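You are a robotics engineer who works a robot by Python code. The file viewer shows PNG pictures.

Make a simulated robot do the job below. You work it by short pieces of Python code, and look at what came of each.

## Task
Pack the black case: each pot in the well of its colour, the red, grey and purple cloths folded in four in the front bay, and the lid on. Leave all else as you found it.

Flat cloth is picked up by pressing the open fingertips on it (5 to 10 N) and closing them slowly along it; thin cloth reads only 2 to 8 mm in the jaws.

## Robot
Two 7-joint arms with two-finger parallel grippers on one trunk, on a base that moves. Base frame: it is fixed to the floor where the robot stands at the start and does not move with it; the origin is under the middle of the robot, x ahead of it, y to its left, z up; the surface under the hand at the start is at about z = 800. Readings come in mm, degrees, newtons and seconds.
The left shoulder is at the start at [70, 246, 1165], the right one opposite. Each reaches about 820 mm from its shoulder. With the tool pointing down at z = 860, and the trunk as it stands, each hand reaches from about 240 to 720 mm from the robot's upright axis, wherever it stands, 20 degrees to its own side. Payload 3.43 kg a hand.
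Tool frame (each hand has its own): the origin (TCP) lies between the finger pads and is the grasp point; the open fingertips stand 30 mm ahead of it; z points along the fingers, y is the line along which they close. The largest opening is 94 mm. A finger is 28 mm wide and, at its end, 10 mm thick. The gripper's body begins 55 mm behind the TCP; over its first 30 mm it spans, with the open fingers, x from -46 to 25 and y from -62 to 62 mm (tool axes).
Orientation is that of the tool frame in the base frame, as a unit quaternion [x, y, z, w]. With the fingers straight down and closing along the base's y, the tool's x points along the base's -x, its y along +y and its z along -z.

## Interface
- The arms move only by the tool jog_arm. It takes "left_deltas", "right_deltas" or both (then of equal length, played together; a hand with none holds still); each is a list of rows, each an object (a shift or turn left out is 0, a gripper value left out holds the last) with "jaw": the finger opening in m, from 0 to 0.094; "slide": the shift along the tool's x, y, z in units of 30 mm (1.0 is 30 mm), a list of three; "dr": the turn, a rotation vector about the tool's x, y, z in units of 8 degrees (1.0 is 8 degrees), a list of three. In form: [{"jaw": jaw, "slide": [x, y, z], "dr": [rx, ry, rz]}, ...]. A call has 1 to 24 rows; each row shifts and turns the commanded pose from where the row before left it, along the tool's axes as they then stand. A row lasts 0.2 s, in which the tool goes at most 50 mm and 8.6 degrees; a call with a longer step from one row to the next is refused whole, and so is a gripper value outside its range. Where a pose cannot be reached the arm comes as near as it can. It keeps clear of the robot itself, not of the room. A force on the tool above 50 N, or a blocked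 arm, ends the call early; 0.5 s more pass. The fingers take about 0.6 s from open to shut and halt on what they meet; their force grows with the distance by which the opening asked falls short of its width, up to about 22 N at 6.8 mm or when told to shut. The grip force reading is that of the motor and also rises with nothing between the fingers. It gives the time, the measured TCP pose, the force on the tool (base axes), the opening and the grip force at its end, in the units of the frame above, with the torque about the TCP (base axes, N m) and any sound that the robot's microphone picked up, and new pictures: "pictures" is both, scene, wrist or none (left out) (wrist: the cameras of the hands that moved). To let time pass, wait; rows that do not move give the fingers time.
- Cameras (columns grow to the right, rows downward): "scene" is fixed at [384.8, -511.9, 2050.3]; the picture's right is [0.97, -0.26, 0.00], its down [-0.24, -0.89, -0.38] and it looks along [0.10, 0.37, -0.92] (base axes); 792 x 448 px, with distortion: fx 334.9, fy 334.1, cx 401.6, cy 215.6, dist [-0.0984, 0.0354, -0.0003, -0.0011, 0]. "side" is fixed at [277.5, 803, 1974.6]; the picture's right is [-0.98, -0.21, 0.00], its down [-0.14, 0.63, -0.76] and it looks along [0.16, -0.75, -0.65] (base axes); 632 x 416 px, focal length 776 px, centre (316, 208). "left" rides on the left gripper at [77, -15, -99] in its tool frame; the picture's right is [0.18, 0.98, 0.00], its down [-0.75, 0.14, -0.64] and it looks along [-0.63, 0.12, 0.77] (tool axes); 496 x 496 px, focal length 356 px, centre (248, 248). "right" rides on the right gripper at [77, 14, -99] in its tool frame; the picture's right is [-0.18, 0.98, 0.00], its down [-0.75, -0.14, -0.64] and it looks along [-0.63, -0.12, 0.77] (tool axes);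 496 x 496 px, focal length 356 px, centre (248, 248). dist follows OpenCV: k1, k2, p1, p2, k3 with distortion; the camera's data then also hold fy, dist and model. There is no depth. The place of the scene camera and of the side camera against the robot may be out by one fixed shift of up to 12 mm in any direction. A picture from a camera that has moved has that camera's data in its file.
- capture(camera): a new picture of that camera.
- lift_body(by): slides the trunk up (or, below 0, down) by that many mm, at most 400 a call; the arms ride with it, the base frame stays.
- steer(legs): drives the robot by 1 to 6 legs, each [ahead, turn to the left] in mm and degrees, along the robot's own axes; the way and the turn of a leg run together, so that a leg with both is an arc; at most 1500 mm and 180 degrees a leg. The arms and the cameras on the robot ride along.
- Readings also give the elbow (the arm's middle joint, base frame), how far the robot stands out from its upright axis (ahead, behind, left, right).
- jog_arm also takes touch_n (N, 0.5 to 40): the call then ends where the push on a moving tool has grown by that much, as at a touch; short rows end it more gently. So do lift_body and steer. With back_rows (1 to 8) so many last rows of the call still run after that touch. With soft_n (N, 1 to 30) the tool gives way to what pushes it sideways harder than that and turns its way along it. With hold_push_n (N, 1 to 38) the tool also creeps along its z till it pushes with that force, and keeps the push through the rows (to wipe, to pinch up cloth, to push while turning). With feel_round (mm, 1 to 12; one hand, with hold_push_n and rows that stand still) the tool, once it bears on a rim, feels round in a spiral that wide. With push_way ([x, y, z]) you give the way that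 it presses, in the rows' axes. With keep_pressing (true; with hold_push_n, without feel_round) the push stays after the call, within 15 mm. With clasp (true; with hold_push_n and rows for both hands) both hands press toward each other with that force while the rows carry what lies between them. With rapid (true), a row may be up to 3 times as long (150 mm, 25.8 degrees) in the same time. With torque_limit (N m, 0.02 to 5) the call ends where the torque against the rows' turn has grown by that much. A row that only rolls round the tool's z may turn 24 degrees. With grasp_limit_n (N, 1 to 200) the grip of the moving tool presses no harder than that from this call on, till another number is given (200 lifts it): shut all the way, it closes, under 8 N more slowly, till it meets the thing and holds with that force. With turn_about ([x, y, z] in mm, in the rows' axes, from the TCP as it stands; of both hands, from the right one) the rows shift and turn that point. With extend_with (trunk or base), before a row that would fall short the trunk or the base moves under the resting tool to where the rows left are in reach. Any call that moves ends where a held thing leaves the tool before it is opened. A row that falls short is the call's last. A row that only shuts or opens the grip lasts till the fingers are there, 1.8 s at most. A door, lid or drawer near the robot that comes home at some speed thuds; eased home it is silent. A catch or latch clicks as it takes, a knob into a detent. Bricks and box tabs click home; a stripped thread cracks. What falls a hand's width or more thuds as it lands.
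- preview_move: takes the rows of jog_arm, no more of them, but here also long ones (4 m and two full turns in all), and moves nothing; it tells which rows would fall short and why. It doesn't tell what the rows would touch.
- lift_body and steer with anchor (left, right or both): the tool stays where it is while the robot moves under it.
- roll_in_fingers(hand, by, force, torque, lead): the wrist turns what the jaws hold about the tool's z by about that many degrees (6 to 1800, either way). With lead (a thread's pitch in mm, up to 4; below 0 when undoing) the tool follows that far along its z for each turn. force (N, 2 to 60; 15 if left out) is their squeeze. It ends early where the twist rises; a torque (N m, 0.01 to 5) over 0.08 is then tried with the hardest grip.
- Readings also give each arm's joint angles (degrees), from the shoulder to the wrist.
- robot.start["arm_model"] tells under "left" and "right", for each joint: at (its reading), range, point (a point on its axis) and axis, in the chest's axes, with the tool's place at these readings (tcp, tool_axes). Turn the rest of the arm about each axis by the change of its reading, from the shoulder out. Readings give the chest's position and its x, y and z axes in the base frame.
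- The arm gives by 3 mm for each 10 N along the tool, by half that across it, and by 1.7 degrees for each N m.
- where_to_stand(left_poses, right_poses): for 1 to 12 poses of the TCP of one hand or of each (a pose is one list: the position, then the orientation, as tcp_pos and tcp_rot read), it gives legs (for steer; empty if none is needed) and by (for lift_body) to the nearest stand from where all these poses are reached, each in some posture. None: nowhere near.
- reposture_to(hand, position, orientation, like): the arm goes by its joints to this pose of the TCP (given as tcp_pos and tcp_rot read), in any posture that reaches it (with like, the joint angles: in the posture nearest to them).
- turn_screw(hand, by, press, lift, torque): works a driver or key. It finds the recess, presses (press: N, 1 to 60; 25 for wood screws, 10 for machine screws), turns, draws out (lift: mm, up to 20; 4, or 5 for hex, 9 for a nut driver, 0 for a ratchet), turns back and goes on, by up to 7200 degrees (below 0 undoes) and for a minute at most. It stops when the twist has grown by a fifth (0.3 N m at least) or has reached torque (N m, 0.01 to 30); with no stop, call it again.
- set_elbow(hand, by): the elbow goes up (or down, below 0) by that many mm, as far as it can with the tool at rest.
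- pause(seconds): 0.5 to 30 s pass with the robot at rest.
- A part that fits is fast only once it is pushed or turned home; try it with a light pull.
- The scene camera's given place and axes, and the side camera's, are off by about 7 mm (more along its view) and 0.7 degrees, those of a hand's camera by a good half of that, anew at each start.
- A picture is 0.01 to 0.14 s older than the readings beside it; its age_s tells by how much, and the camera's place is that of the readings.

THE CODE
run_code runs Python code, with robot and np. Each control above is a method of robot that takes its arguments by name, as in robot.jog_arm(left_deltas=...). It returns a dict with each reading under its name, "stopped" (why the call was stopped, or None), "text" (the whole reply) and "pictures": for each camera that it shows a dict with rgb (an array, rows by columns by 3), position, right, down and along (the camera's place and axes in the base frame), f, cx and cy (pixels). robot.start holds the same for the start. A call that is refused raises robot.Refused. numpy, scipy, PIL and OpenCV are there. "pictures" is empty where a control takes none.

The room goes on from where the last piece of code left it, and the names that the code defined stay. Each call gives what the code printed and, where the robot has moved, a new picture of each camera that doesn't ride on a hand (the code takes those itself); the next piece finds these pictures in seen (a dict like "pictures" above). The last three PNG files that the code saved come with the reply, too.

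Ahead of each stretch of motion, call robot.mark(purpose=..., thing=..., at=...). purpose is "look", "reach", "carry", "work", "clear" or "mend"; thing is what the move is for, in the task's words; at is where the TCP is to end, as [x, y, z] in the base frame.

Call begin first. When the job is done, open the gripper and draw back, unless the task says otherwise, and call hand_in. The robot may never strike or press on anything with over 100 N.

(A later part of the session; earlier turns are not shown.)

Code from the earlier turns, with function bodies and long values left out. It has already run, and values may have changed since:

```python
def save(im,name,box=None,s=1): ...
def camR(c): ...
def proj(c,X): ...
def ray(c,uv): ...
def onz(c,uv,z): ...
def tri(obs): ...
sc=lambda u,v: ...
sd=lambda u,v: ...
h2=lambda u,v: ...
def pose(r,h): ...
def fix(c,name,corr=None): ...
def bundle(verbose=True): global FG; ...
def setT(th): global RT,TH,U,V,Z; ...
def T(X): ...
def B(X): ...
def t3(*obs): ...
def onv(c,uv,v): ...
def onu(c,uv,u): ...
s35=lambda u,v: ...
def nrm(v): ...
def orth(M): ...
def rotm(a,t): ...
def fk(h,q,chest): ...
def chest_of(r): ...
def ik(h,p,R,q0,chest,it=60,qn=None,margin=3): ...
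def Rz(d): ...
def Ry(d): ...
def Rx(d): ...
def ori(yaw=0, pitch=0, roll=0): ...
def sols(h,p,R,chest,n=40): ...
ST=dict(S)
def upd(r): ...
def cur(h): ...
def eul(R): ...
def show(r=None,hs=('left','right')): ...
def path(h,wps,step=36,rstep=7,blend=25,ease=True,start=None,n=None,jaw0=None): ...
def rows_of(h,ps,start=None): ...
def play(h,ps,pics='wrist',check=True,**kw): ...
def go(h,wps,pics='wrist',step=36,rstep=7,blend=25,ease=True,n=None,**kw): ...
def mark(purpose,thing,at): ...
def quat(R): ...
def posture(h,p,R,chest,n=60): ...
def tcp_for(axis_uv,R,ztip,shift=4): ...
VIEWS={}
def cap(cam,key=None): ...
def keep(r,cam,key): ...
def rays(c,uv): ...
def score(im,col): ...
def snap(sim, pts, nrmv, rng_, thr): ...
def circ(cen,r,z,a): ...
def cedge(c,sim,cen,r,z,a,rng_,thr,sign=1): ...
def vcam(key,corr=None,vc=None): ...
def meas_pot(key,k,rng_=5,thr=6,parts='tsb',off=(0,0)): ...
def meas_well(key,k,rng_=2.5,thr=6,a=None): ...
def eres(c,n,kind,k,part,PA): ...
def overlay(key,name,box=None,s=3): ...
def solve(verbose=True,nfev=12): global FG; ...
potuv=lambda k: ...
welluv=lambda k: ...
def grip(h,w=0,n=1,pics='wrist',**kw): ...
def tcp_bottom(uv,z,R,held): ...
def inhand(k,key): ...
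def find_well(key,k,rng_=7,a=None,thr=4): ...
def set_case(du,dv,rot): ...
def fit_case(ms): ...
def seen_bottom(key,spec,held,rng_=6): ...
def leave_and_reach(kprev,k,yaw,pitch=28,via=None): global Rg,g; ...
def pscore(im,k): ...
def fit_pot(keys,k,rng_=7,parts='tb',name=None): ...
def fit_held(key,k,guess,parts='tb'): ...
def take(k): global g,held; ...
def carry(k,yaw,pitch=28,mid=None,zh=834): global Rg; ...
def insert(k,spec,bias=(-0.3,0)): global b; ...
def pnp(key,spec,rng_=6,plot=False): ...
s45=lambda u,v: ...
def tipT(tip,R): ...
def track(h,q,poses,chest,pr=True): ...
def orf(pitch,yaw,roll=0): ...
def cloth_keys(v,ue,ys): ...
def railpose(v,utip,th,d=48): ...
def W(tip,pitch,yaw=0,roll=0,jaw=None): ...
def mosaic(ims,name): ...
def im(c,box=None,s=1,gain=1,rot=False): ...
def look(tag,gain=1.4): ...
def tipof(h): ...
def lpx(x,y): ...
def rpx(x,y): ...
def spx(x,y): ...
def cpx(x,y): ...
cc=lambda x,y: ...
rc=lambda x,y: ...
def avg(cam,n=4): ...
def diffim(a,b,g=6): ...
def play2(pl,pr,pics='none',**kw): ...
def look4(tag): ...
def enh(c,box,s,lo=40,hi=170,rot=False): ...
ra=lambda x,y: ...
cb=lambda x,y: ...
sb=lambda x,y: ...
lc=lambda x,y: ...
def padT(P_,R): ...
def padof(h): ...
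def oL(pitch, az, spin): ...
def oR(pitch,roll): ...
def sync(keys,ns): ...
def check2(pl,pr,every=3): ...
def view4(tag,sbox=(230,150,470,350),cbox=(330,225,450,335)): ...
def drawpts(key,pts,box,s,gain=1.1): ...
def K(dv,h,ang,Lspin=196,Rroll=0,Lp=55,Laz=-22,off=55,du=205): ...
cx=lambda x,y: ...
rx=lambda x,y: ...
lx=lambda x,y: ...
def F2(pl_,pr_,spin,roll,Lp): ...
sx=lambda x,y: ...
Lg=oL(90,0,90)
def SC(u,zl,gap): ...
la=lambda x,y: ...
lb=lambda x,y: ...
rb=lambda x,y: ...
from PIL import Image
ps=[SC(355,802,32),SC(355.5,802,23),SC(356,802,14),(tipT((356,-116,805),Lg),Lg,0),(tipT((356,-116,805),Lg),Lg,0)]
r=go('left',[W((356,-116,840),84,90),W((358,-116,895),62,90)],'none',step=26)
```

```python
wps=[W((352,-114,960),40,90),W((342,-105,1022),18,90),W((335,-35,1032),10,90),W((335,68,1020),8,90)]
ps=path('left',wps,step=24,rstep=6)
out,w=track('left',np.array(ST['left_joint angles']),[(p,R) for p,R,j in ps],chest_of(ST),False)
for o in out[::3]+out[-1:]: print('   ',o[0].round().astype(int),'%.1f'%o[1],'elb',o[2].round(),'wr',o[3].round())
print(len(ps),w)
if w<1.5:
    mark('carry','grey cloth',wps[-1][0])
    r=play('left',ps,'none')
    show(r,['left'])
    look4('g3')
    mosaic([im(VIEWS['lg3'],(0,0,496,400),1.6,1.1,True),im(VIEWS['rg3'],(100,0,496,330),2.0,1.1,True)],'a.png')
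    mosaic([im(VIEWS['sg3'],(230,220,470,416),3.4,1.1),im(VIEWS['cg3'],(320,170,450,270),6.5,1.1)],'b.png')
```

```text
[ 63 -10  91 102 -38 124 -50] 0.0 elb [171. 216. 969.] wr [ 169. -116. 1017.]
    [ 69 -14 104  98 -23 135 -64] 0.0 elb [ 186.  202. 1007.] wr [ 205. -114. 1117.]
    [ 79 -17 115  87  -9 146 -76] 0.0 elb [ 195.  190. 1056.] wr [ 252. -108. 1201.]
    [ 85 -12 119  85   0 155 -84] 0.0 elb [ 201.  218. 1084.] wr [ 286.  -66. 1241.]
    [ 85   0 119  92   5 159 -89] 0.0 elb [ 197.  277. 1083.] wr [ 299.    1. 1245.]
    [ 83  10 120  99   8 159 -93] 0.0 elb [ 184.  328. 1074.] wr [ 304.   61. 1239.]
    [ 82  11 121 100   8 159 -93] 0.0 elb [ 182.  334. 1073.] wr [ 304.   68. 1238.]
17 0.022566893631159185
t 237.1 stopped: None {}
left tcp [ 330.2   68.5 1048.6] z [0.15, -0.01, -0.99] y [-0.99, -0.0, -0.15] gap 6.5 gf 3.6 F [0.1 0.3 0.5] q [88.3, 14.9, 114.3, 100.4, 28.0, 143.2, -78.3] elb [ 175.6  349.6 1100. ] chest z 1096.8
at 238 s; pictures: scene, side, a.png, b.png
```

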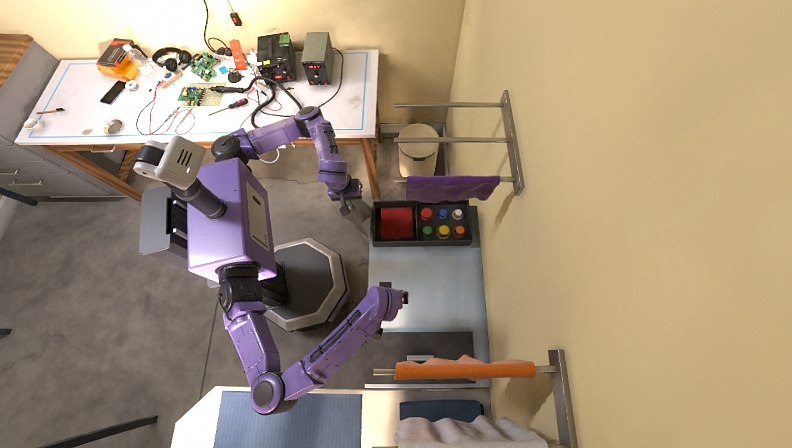

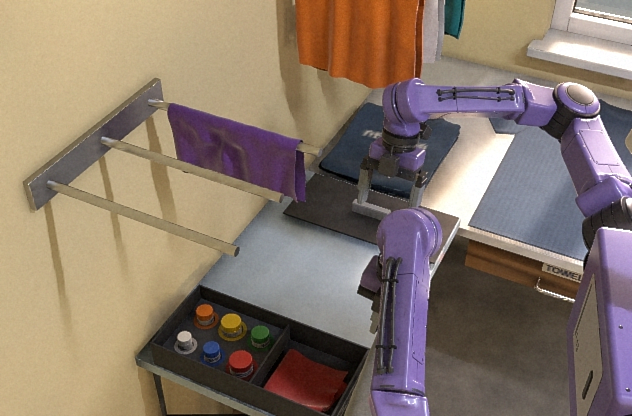

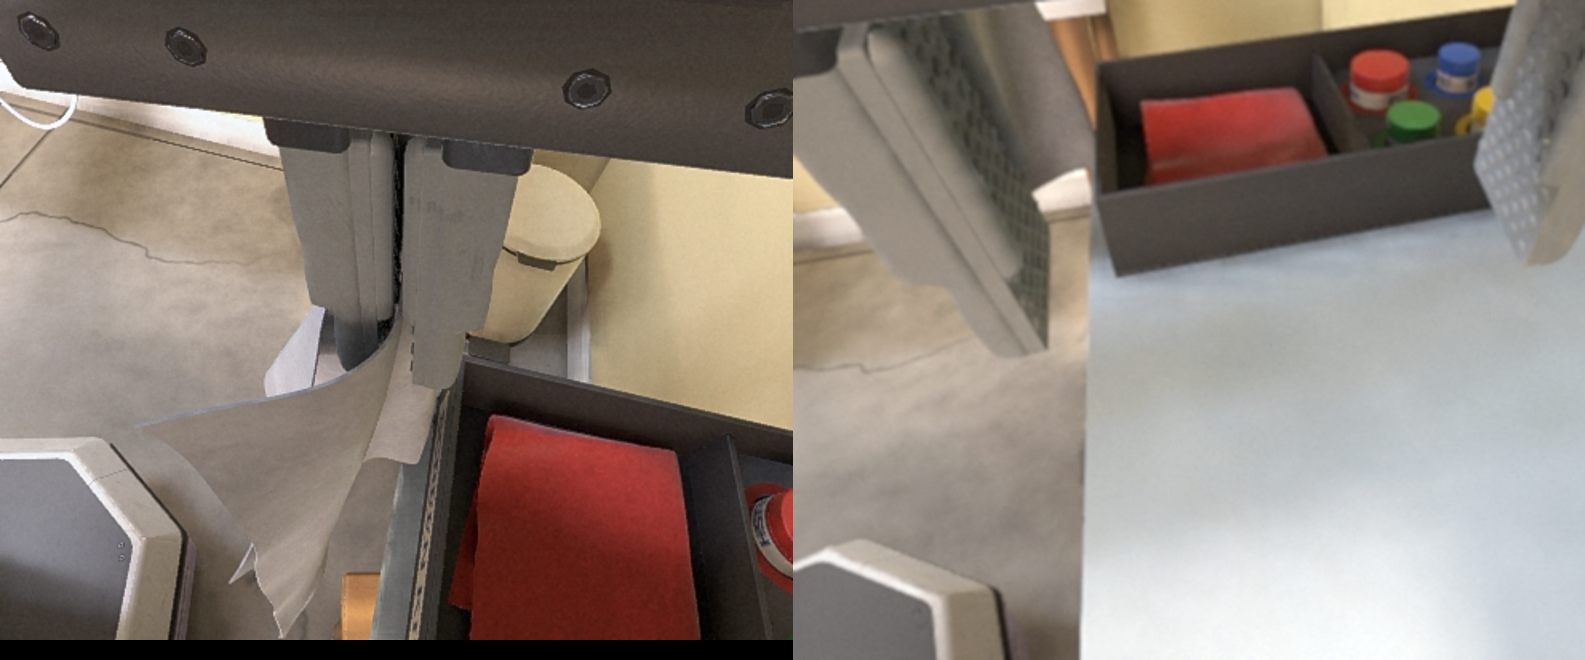

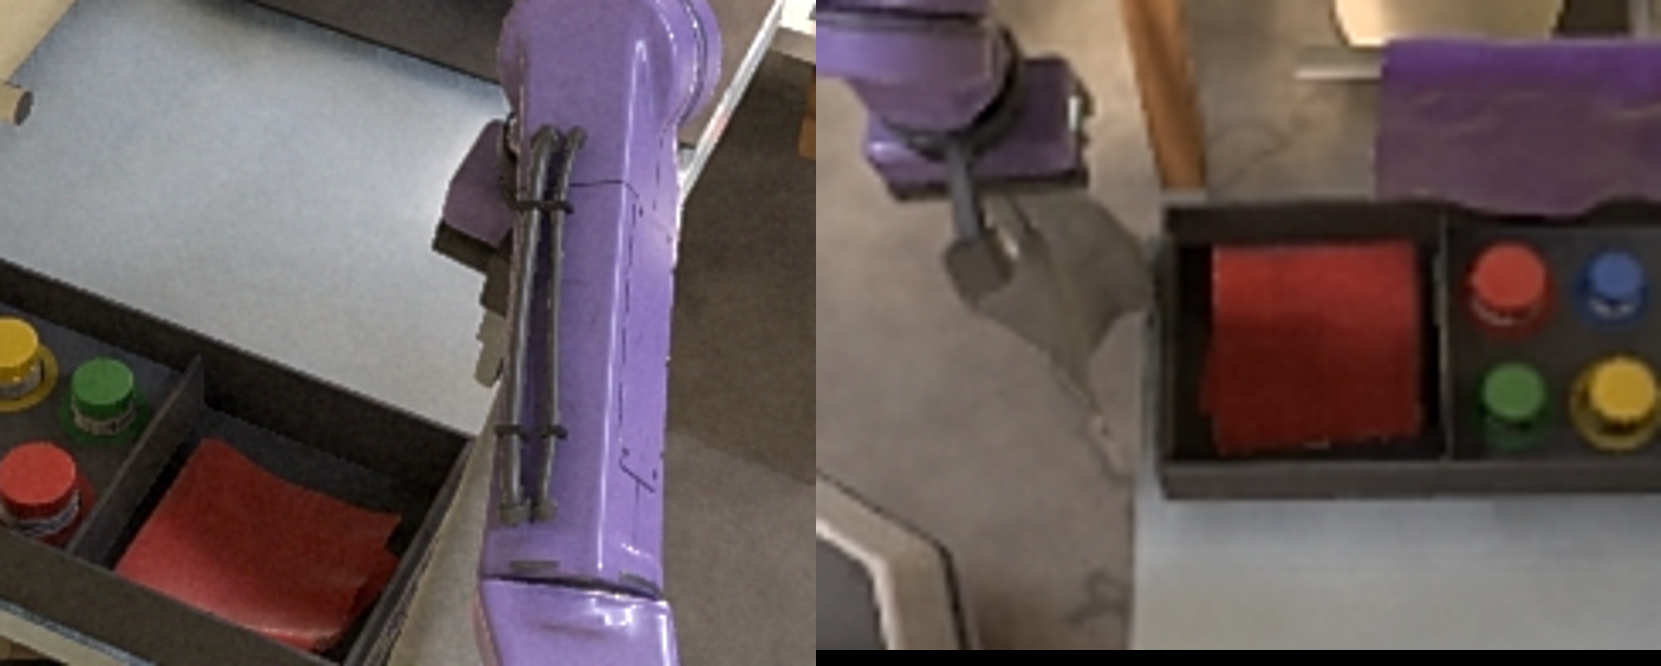

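```python
wps=[W((420,68,1002),14,90),W((490,68,967),20,90),W((535,68,938),24,90),W((576,68,922),26,90)]
ps=path('left',wps,step=18,rstep=6)
out,w=track('left',np.array(ST['left_joint angles']),[(p,R) for p,R,j in ps],chest_of(ST),False)
for o in out[::3]+out[-1:]: print('   ',o[0].round().astype(int),'%.1f'%o[1],'elb',o[2].round(),'wr',o[3].round())
print(len(ps),w)
if w<1.5:
    mark('work','grey cloth',wps[-1][0])
    r=play('left',ps,'none')
    show(r,['left'])
    look('g4')
```

```text
[ 88  14 114  99  27 142 -79] 0.0 elb [ 177.  347. 1099.] wr [ 310.   70. 1234.]
    [ 87  11 113  90  25 135 -81] 0.0 elb [ 184.  331. 1094.] wr [ 350.   68. 1221.]
    [ 85   7 113  81  22 127 -83] 0.0 elb [ 189.  313. 1082.] wr [ 386.   68. 1199.]
    [ 81   3 114  72  19 118 -83] 0.0 elb [ 193.  293. 1065.] wr [ 419.   68. 1168.]
    [ 79  -2 116  61  17 107 -83] 0.0 elb [ 195.  268. 1053.] wr [ 452.   68. 1136.]
    [ 79  -8 118  49  17  99 -85] 0.0 elb [ 198.  239. 1055.] wr [ 480.   68. 1120.]
    [ 79  -8 118  49  17  99 -85] 0.0 elb [ 198.  239. 1055.] wr [ 480.   68. 1120.]
16 0.014962281351742178
t 241.3 stopped: None {}
left tcp [562.3  68.6 948.2] z [0.43, 0.01, -0.9] y [-0.9, 0.0, -0.43] gap 6.5 gf 2.9 F [ 0.3  1.1 -0.5] q [80.4, -7.1, 115.0, 48.5, 19.6, 98.4, -84.4] elb [ 198.3  240.9 1060. ] chest z 1094.9
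at 242 s; pictures: scene, side, a.png, b.png
```

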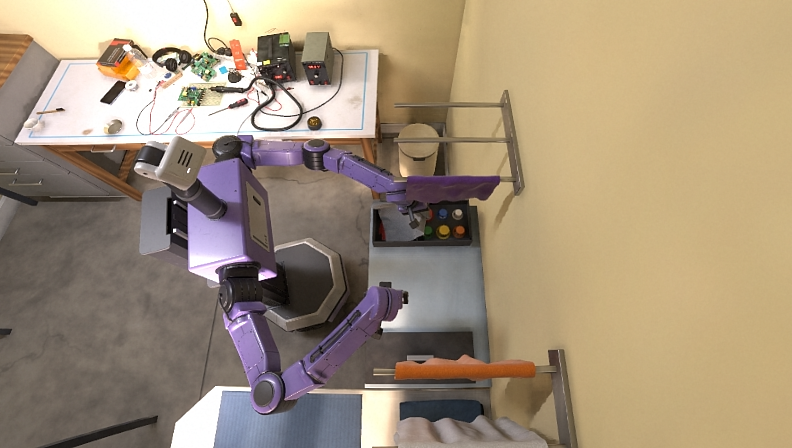

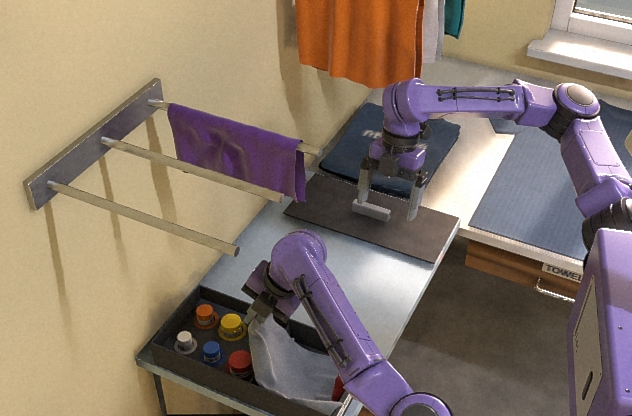

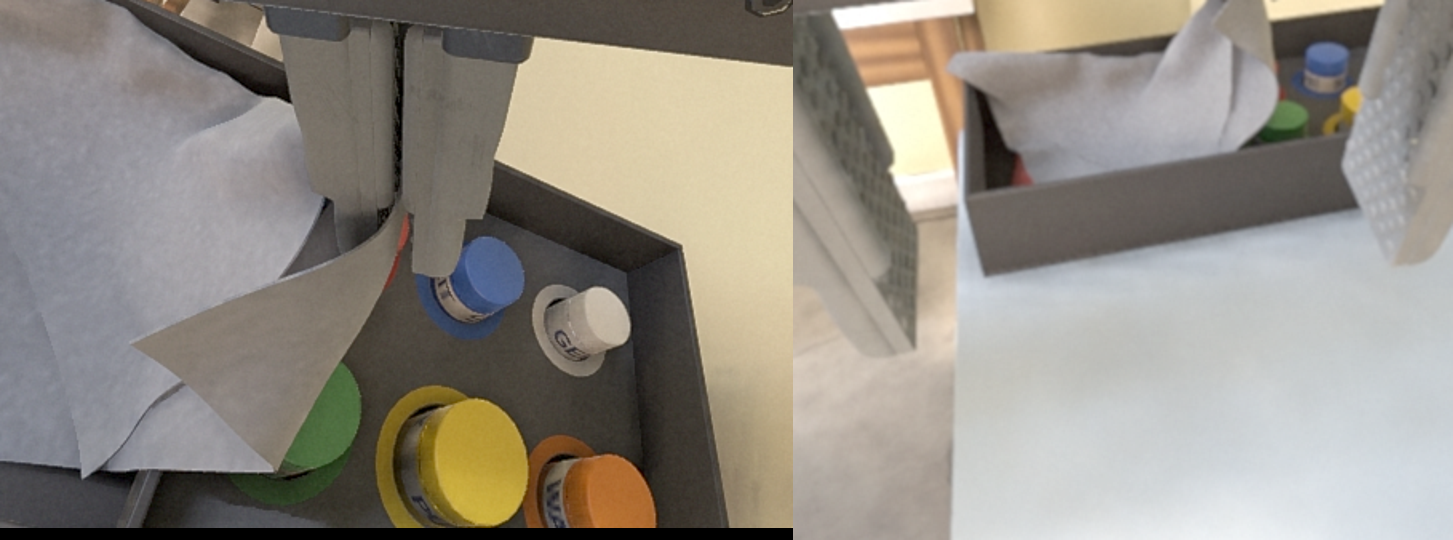

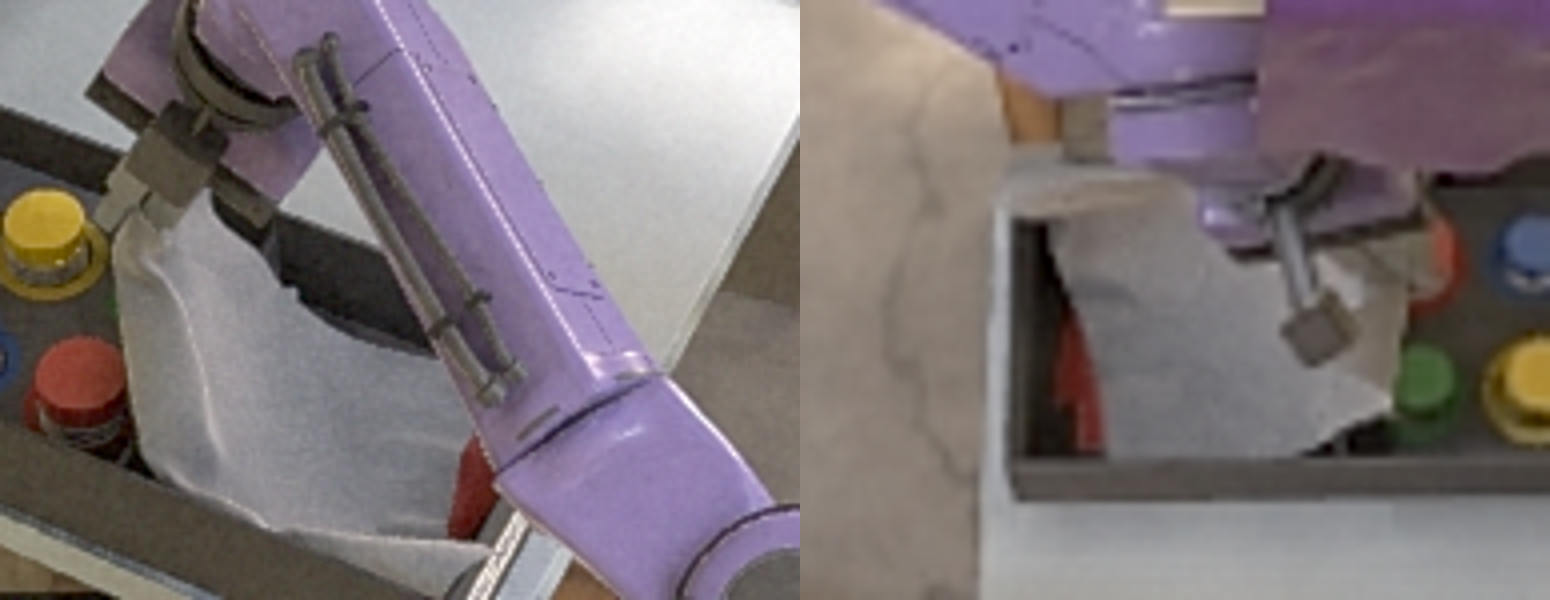

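```python
look4('g5')
mosaic([im(VIEWS['lg5'],(0,0,496,496),2.6,1.3,True)],'a.png')
mosaic([im(VIEWS['rg5'],(200,180,420,340),6,1.2,True)],'b.png')
mosaic([im(VIEWS['sg5'],(230,280,370,416),6,1.2),im(VIEWS['cg5'],(365,190,440,250),11,1.2)],'c.png')
```

```text
at 246 s; pictures: a.png, b.png, c.png
```

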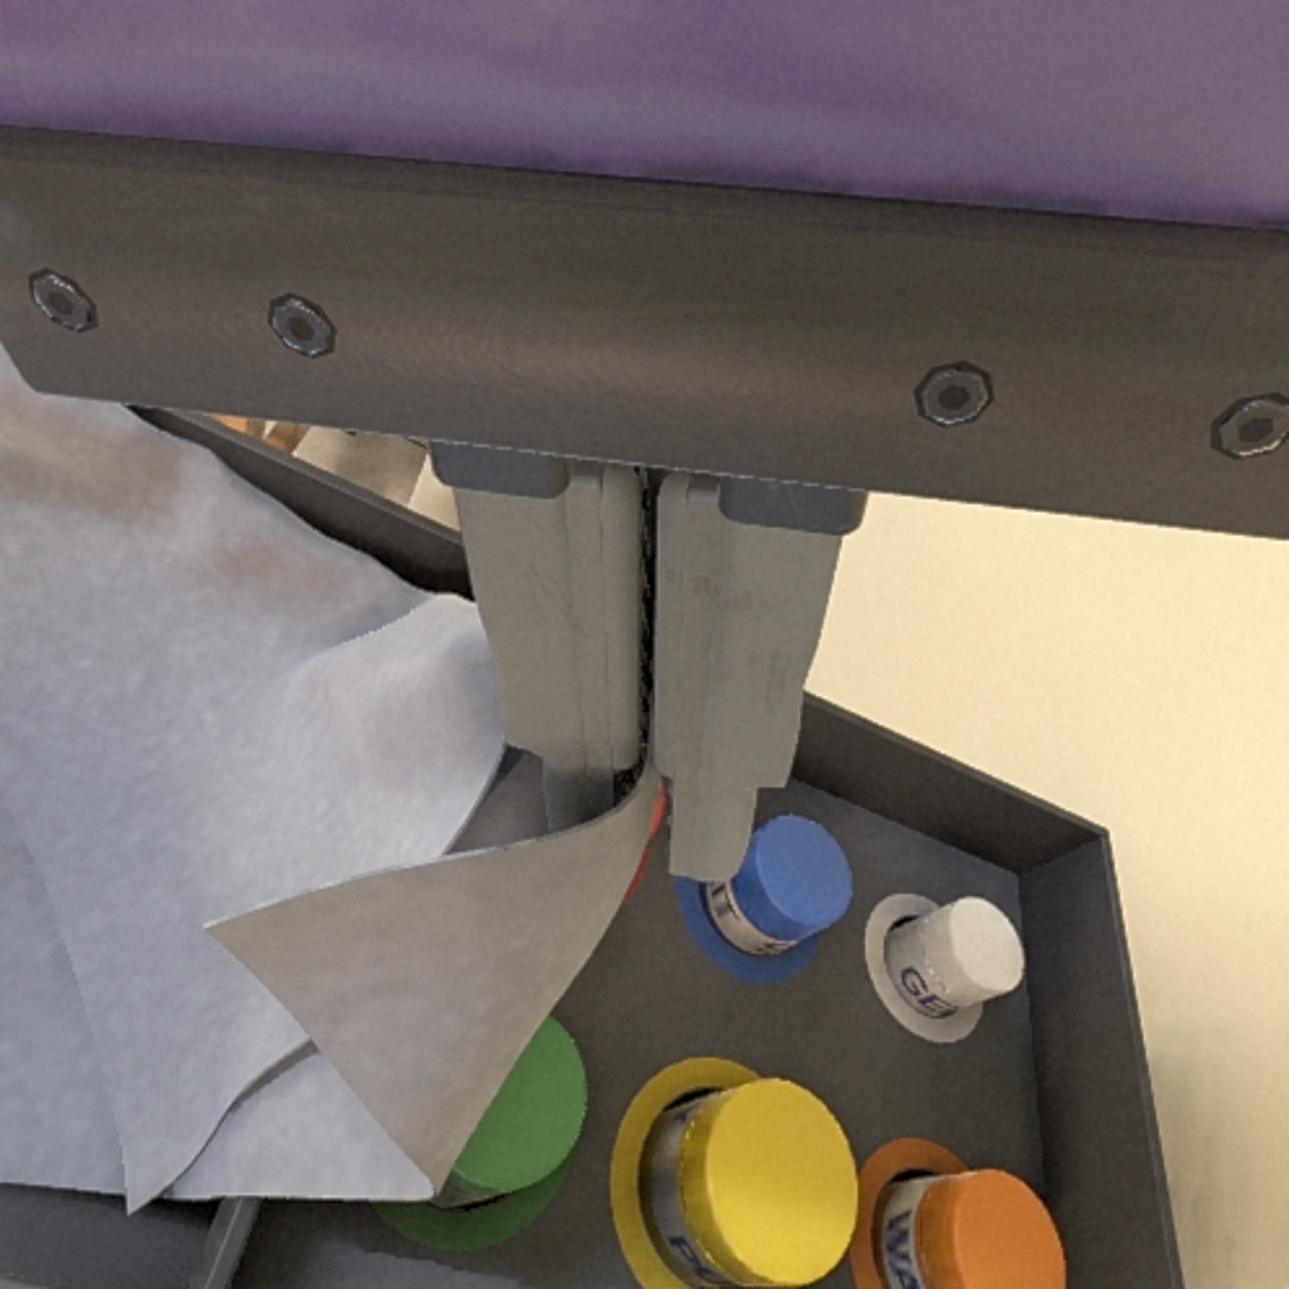

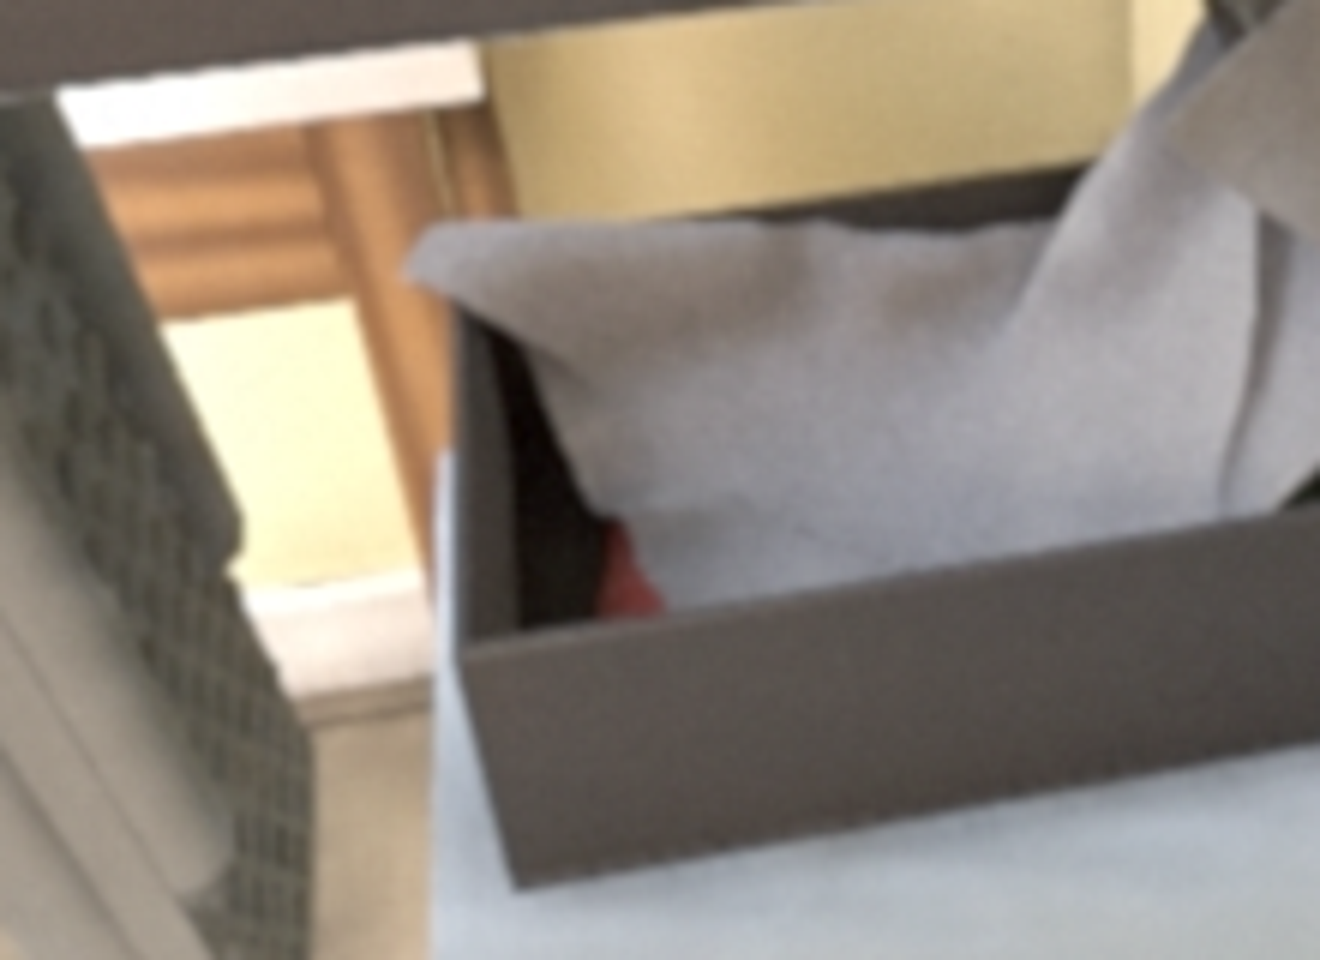

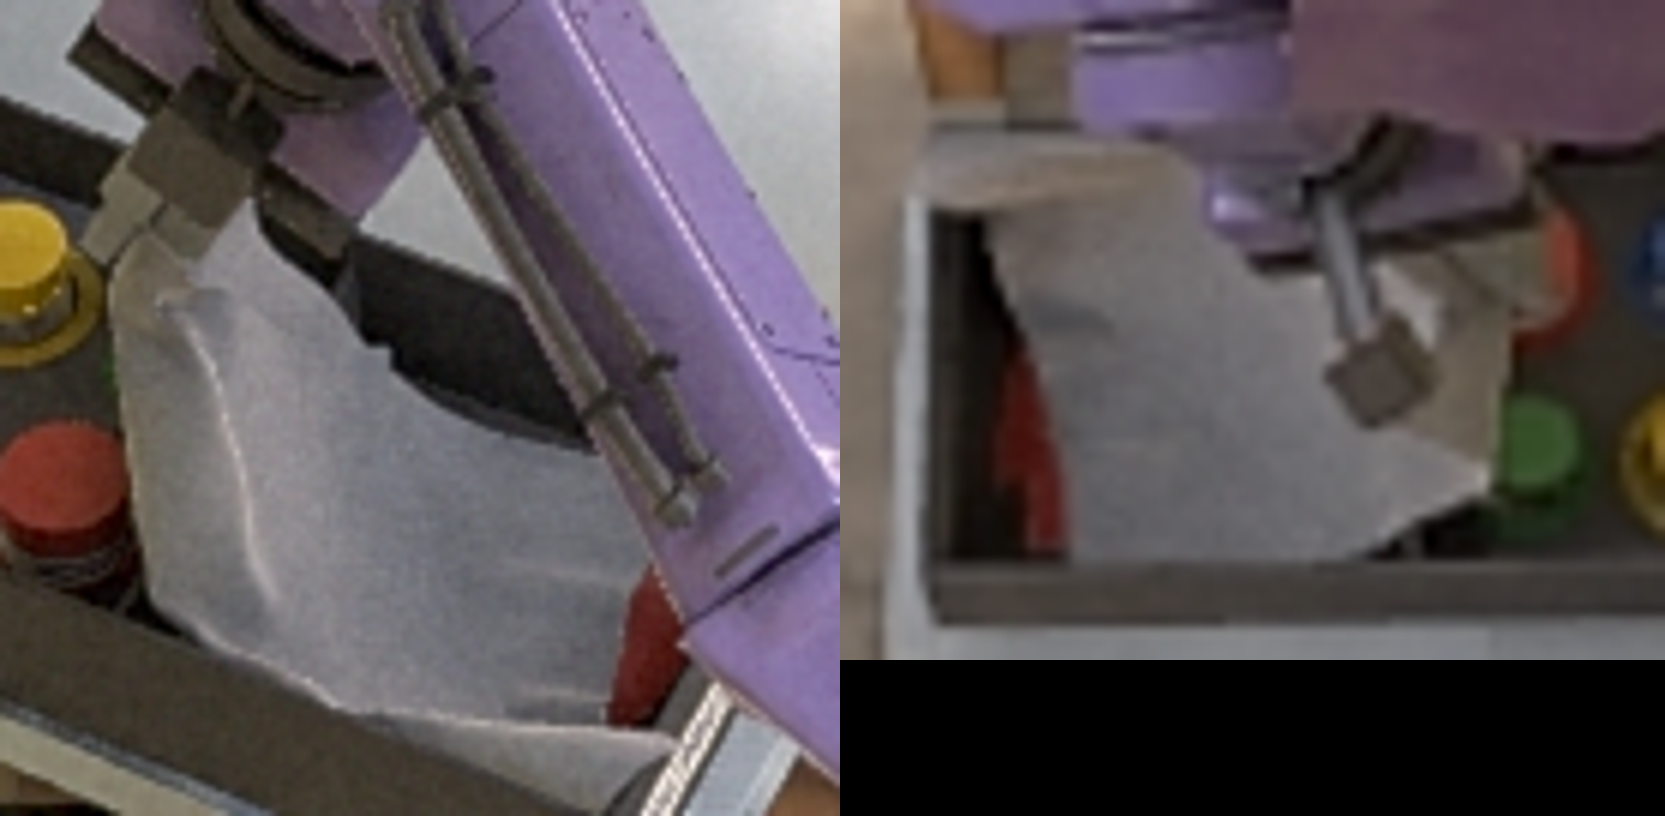

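```python
ks=list(VIEWS.keys());print(ks)
for k in ks:
    c=VIEWS[k]
    if 'tool' in c and ks.index(k)>len(ks)-110:
        p,R=c['tool'];print(k,T(p).round(),'z',T(R[:,2]).round(2),'y',T(R[:,1]).round(2))
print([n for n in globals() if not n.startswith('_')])
```

```text
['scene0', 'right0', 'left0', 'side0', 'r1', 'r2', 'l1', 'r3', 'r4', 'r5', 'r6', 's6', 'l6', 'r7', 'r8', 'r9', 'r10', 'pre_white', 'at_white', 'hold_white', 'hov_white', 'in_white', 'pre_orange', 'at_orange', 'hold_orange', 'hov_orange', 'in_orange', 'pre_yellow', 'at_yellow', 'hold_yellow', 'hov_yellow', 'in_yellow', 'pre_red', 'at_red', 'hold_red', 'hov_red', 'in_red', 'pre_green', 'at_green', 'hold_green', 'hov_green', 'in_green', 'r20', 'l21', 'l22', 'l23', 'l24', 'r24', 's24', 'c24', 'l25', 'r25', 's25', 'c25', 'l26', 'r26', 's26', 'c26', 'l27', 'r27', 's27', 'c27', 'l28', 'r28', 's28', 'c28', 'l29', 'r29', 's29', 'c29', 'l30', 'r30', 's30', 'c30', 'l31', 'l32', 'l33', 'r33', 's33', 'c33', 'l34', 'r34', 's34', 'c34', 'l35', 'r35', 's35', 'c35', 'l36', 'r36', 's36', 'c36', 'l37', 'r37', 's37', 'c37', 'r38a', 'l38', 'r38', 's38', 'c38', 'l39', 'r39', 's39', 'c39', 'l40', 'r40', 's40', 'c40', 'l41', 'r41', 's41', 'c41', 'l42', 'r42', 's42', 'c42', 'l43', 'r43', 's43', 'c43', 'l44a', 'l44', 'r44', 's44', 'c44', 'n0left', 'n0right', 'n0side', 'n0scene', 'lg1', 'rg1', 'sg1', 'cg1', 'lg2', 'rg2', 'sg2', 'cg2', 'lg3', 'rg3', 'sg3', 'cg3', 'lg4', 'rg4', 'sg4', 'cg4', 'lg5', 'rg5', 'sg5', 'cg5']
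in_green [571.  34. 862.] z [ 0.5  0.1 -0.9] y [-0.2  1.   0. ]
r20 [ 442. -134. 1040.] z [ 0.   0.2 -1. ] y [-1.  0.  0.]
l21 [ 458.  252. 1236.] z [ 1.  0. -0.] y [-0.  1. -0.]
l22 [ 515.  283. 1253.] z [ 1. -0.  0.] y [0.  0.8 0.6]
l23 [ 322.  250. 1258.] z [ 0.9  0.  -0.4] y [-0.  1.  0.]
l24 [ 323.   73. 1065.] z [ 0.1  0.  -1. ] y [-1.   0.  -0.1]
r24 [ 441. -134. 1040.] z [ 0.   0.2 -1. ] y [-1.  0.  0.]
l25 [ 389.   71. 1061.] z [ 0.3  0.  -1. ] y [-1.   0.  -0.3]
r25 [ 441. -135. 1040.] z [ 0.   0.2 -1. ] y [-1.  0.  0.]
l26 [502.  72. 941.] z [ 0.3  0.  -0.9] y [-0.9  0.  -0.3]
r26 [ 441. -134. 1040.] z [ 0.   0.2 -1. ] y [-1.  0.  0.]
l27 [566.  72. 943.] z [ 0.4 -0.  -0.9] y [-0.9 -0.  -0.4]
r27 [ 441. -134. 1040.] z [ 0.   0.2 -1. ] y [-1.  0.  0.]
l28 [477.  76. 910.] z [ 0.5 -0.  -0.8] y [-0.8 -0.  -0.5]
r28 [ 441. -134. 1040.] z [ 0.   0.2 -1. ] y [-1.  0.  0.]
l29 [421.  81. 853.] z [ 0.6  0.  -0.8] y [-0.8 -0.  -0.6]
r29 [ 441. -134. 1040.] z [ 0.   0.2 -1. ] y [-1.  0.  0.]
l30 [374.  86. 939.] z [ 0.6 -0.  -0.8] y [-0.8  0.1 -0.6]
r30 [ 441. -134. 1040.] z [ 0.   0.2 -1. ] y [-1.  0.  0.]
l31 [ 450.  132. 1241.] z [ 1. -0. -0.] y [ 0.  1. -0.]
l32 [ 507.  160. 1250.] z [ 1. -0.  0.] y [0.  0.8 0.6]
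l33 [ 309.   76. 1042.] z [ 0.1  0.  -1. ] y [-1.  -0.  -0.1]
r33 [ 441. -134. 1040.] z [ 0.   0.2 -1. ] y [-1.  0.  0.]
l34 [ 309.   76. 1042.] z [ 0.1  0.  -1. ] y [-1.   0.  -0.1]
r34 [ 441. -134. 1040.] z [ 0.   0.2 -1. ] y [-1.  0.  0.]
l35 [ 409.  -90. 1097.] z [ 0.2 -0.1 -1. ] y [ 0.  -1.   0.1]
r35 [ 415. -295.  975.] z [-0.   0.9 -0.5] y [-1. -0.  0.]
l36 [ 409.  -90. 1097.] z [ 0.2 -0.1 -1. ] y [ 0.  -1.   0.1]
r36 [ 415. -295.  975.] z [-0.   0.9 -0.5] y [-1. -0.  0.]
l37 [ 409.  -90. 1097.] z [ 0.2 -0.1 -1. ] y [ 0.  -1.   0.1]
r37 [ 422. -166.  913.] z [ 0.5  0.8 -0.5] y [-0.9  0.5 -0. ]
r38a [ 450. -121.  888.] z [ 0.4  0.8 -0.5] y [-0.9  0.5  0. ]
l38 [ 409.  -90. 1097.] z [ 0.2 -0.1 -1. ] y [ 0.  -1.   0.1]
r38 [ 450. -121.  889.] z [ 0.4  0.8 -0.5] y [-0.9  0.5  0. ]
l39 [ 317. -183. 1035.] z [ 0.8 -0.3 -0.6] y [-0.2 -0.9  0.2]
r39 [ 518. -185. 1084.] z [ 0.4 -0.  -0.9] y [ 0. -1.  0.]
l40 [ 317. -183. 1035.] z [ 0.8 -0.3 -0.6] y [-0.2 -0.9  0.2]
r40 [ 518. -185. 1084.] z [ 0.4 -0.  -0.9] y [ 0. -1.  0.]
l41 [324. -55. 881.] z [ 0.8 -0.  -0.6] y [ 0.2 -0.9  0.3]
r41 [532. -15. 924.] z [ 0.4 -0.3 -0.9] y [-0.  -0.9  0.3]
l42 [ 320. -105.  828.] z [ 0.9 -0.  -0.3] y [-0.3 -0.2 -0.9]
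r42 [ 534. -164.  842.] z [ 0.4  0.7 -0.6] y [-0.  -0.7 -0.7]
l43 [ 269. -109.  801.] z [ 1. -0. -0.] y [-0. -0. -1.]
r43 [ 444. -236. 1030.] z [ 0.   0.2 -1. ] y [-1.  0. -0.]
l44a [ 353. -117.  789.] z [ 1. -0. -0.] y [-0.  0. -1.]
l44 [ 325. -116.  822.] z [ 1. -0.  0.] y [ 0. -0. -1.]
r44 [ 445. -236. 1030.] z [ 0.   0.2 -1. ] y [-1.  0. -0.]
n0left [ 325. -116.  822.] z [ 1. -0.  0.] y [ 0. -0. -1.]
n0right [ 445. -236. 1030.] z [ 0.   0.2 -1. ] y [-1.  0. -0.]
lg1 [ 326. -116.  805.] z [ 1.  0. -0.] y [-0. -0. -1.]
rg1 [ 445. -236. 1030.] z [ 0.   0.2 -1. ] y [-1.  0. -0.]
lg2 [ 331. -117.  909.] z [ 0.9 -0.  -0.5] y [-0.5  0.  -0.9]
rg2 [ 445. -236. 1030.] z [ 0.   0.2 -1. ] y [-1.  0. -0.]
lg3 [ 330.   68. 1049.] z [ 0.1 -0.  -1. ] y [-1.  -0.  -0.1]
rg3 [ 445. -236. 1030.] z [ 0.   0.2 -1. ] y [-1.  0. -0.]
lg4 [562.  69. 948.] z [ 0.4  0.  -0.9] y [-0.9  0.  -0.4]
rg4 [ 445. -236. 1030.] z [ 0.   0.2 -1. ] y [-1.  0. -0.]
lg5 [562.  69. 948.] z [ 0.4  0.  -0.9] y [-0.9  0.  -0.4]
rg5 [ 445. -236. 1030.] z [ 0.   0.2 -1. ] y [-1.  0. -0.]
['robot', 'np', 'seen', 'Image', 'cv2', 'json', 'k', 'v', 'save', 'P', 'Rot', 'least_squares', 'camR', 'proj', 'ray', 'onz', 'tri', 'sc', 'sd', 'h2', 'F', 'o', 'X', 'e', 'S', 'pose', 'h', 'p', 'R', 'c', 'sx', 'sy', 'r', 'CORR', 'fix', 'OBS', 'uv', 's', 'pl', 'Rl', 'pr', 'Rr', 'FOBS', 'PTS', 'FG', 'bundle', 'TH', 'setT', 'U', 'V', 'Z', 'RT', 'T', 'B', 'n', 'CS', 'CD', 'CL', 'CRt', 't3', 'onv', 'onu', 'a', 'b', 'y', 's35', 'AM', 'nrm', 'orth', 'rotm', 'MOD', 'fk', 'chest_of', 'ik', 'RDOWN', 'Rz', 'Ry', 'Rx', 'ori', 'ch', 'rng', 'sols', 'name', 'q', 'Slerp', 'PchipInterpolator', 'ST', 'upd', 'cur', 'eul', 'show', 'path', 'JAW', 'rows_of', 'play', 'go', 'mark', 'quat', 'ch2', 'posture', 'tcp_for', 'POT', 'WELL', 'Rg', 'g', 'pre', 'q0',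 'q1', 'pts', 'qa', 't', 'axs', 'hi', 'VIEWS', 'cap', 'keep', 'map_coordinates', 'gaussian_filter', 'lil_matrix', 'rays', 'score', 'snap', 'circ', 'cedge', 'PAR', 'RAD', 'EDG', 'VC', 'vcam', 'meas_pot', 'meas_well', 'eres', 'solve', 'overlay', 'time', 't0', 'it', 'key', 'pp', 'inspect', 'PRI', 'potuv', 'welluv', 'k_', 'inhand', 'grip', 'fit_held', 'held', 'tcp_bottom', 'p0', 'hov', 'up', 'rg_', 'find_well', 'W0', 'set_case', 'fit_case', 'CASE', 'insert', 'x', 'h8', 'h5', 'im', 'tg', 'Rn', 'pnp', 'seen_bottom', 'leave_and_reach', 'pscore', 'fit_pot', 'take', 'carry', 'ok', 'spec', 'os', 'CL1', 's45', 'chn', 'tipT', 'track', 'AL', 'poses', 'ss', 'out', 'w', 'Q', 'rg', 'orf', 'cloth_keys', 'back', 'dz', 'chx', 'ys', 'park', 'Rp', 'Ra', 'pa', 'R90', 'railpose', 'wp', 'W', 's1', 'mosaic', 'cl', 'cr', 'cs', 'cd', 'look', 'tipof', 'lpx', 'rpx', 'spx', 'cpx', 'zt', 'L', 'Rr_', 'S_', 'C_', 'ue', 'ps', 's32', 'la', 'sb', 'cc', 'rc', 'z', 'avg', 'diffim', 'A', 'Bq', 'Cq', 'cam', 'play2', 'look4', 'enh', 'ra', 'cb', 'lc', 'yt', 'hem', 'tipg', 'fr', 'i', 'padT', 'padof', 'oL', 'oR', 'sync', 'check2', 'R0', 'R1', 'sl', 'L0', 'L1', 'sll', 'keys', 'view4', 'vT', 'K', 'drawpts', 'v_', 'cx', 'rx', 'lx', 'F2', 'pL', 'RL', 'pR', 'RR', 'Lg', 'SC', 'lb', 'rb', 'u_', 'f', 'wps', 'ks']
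at 246 s; pictures: none, as the robot has not moved
```

```python
from PIL import ImageDraw
def sheet(keys,name,box=None,s=1,cols=4,rot=False,gain=1.2):
    ims=[im(VIEWS[k],box,s,gain,rot) for k in keys];w,h=ims[0].size
    o=Image.new('RGB',(w*cols,h*((len(ims)+cols-1)//cols)))
    for i,(k,x) in enumerate(zip(keys,ims)):
        ImageDraw.Draw(x).text((4,4),k,fill=(255,255,0));o.paste(x,(w*(i%cols),h*(i//cols)))
    o.save(name)
sheet(['s35','s37','s38','s39','s41','s42','s43','s44'],'a.png',(230,120,500,400),1.6)
sheet(['l22','l23','l24','l27','l32','l33','l35','l39','l41','l42','l43','l44a'],'b.png',(60,0,436,340),1.15,rot=True)
sheet(['r35','r37','r38a','r38','r39','r41','r42','r43'],'c.png',(0,0,496,400),0.9,rot=True)
```

```text
at 246 s; pictures: a.png, b.png, c.png
```

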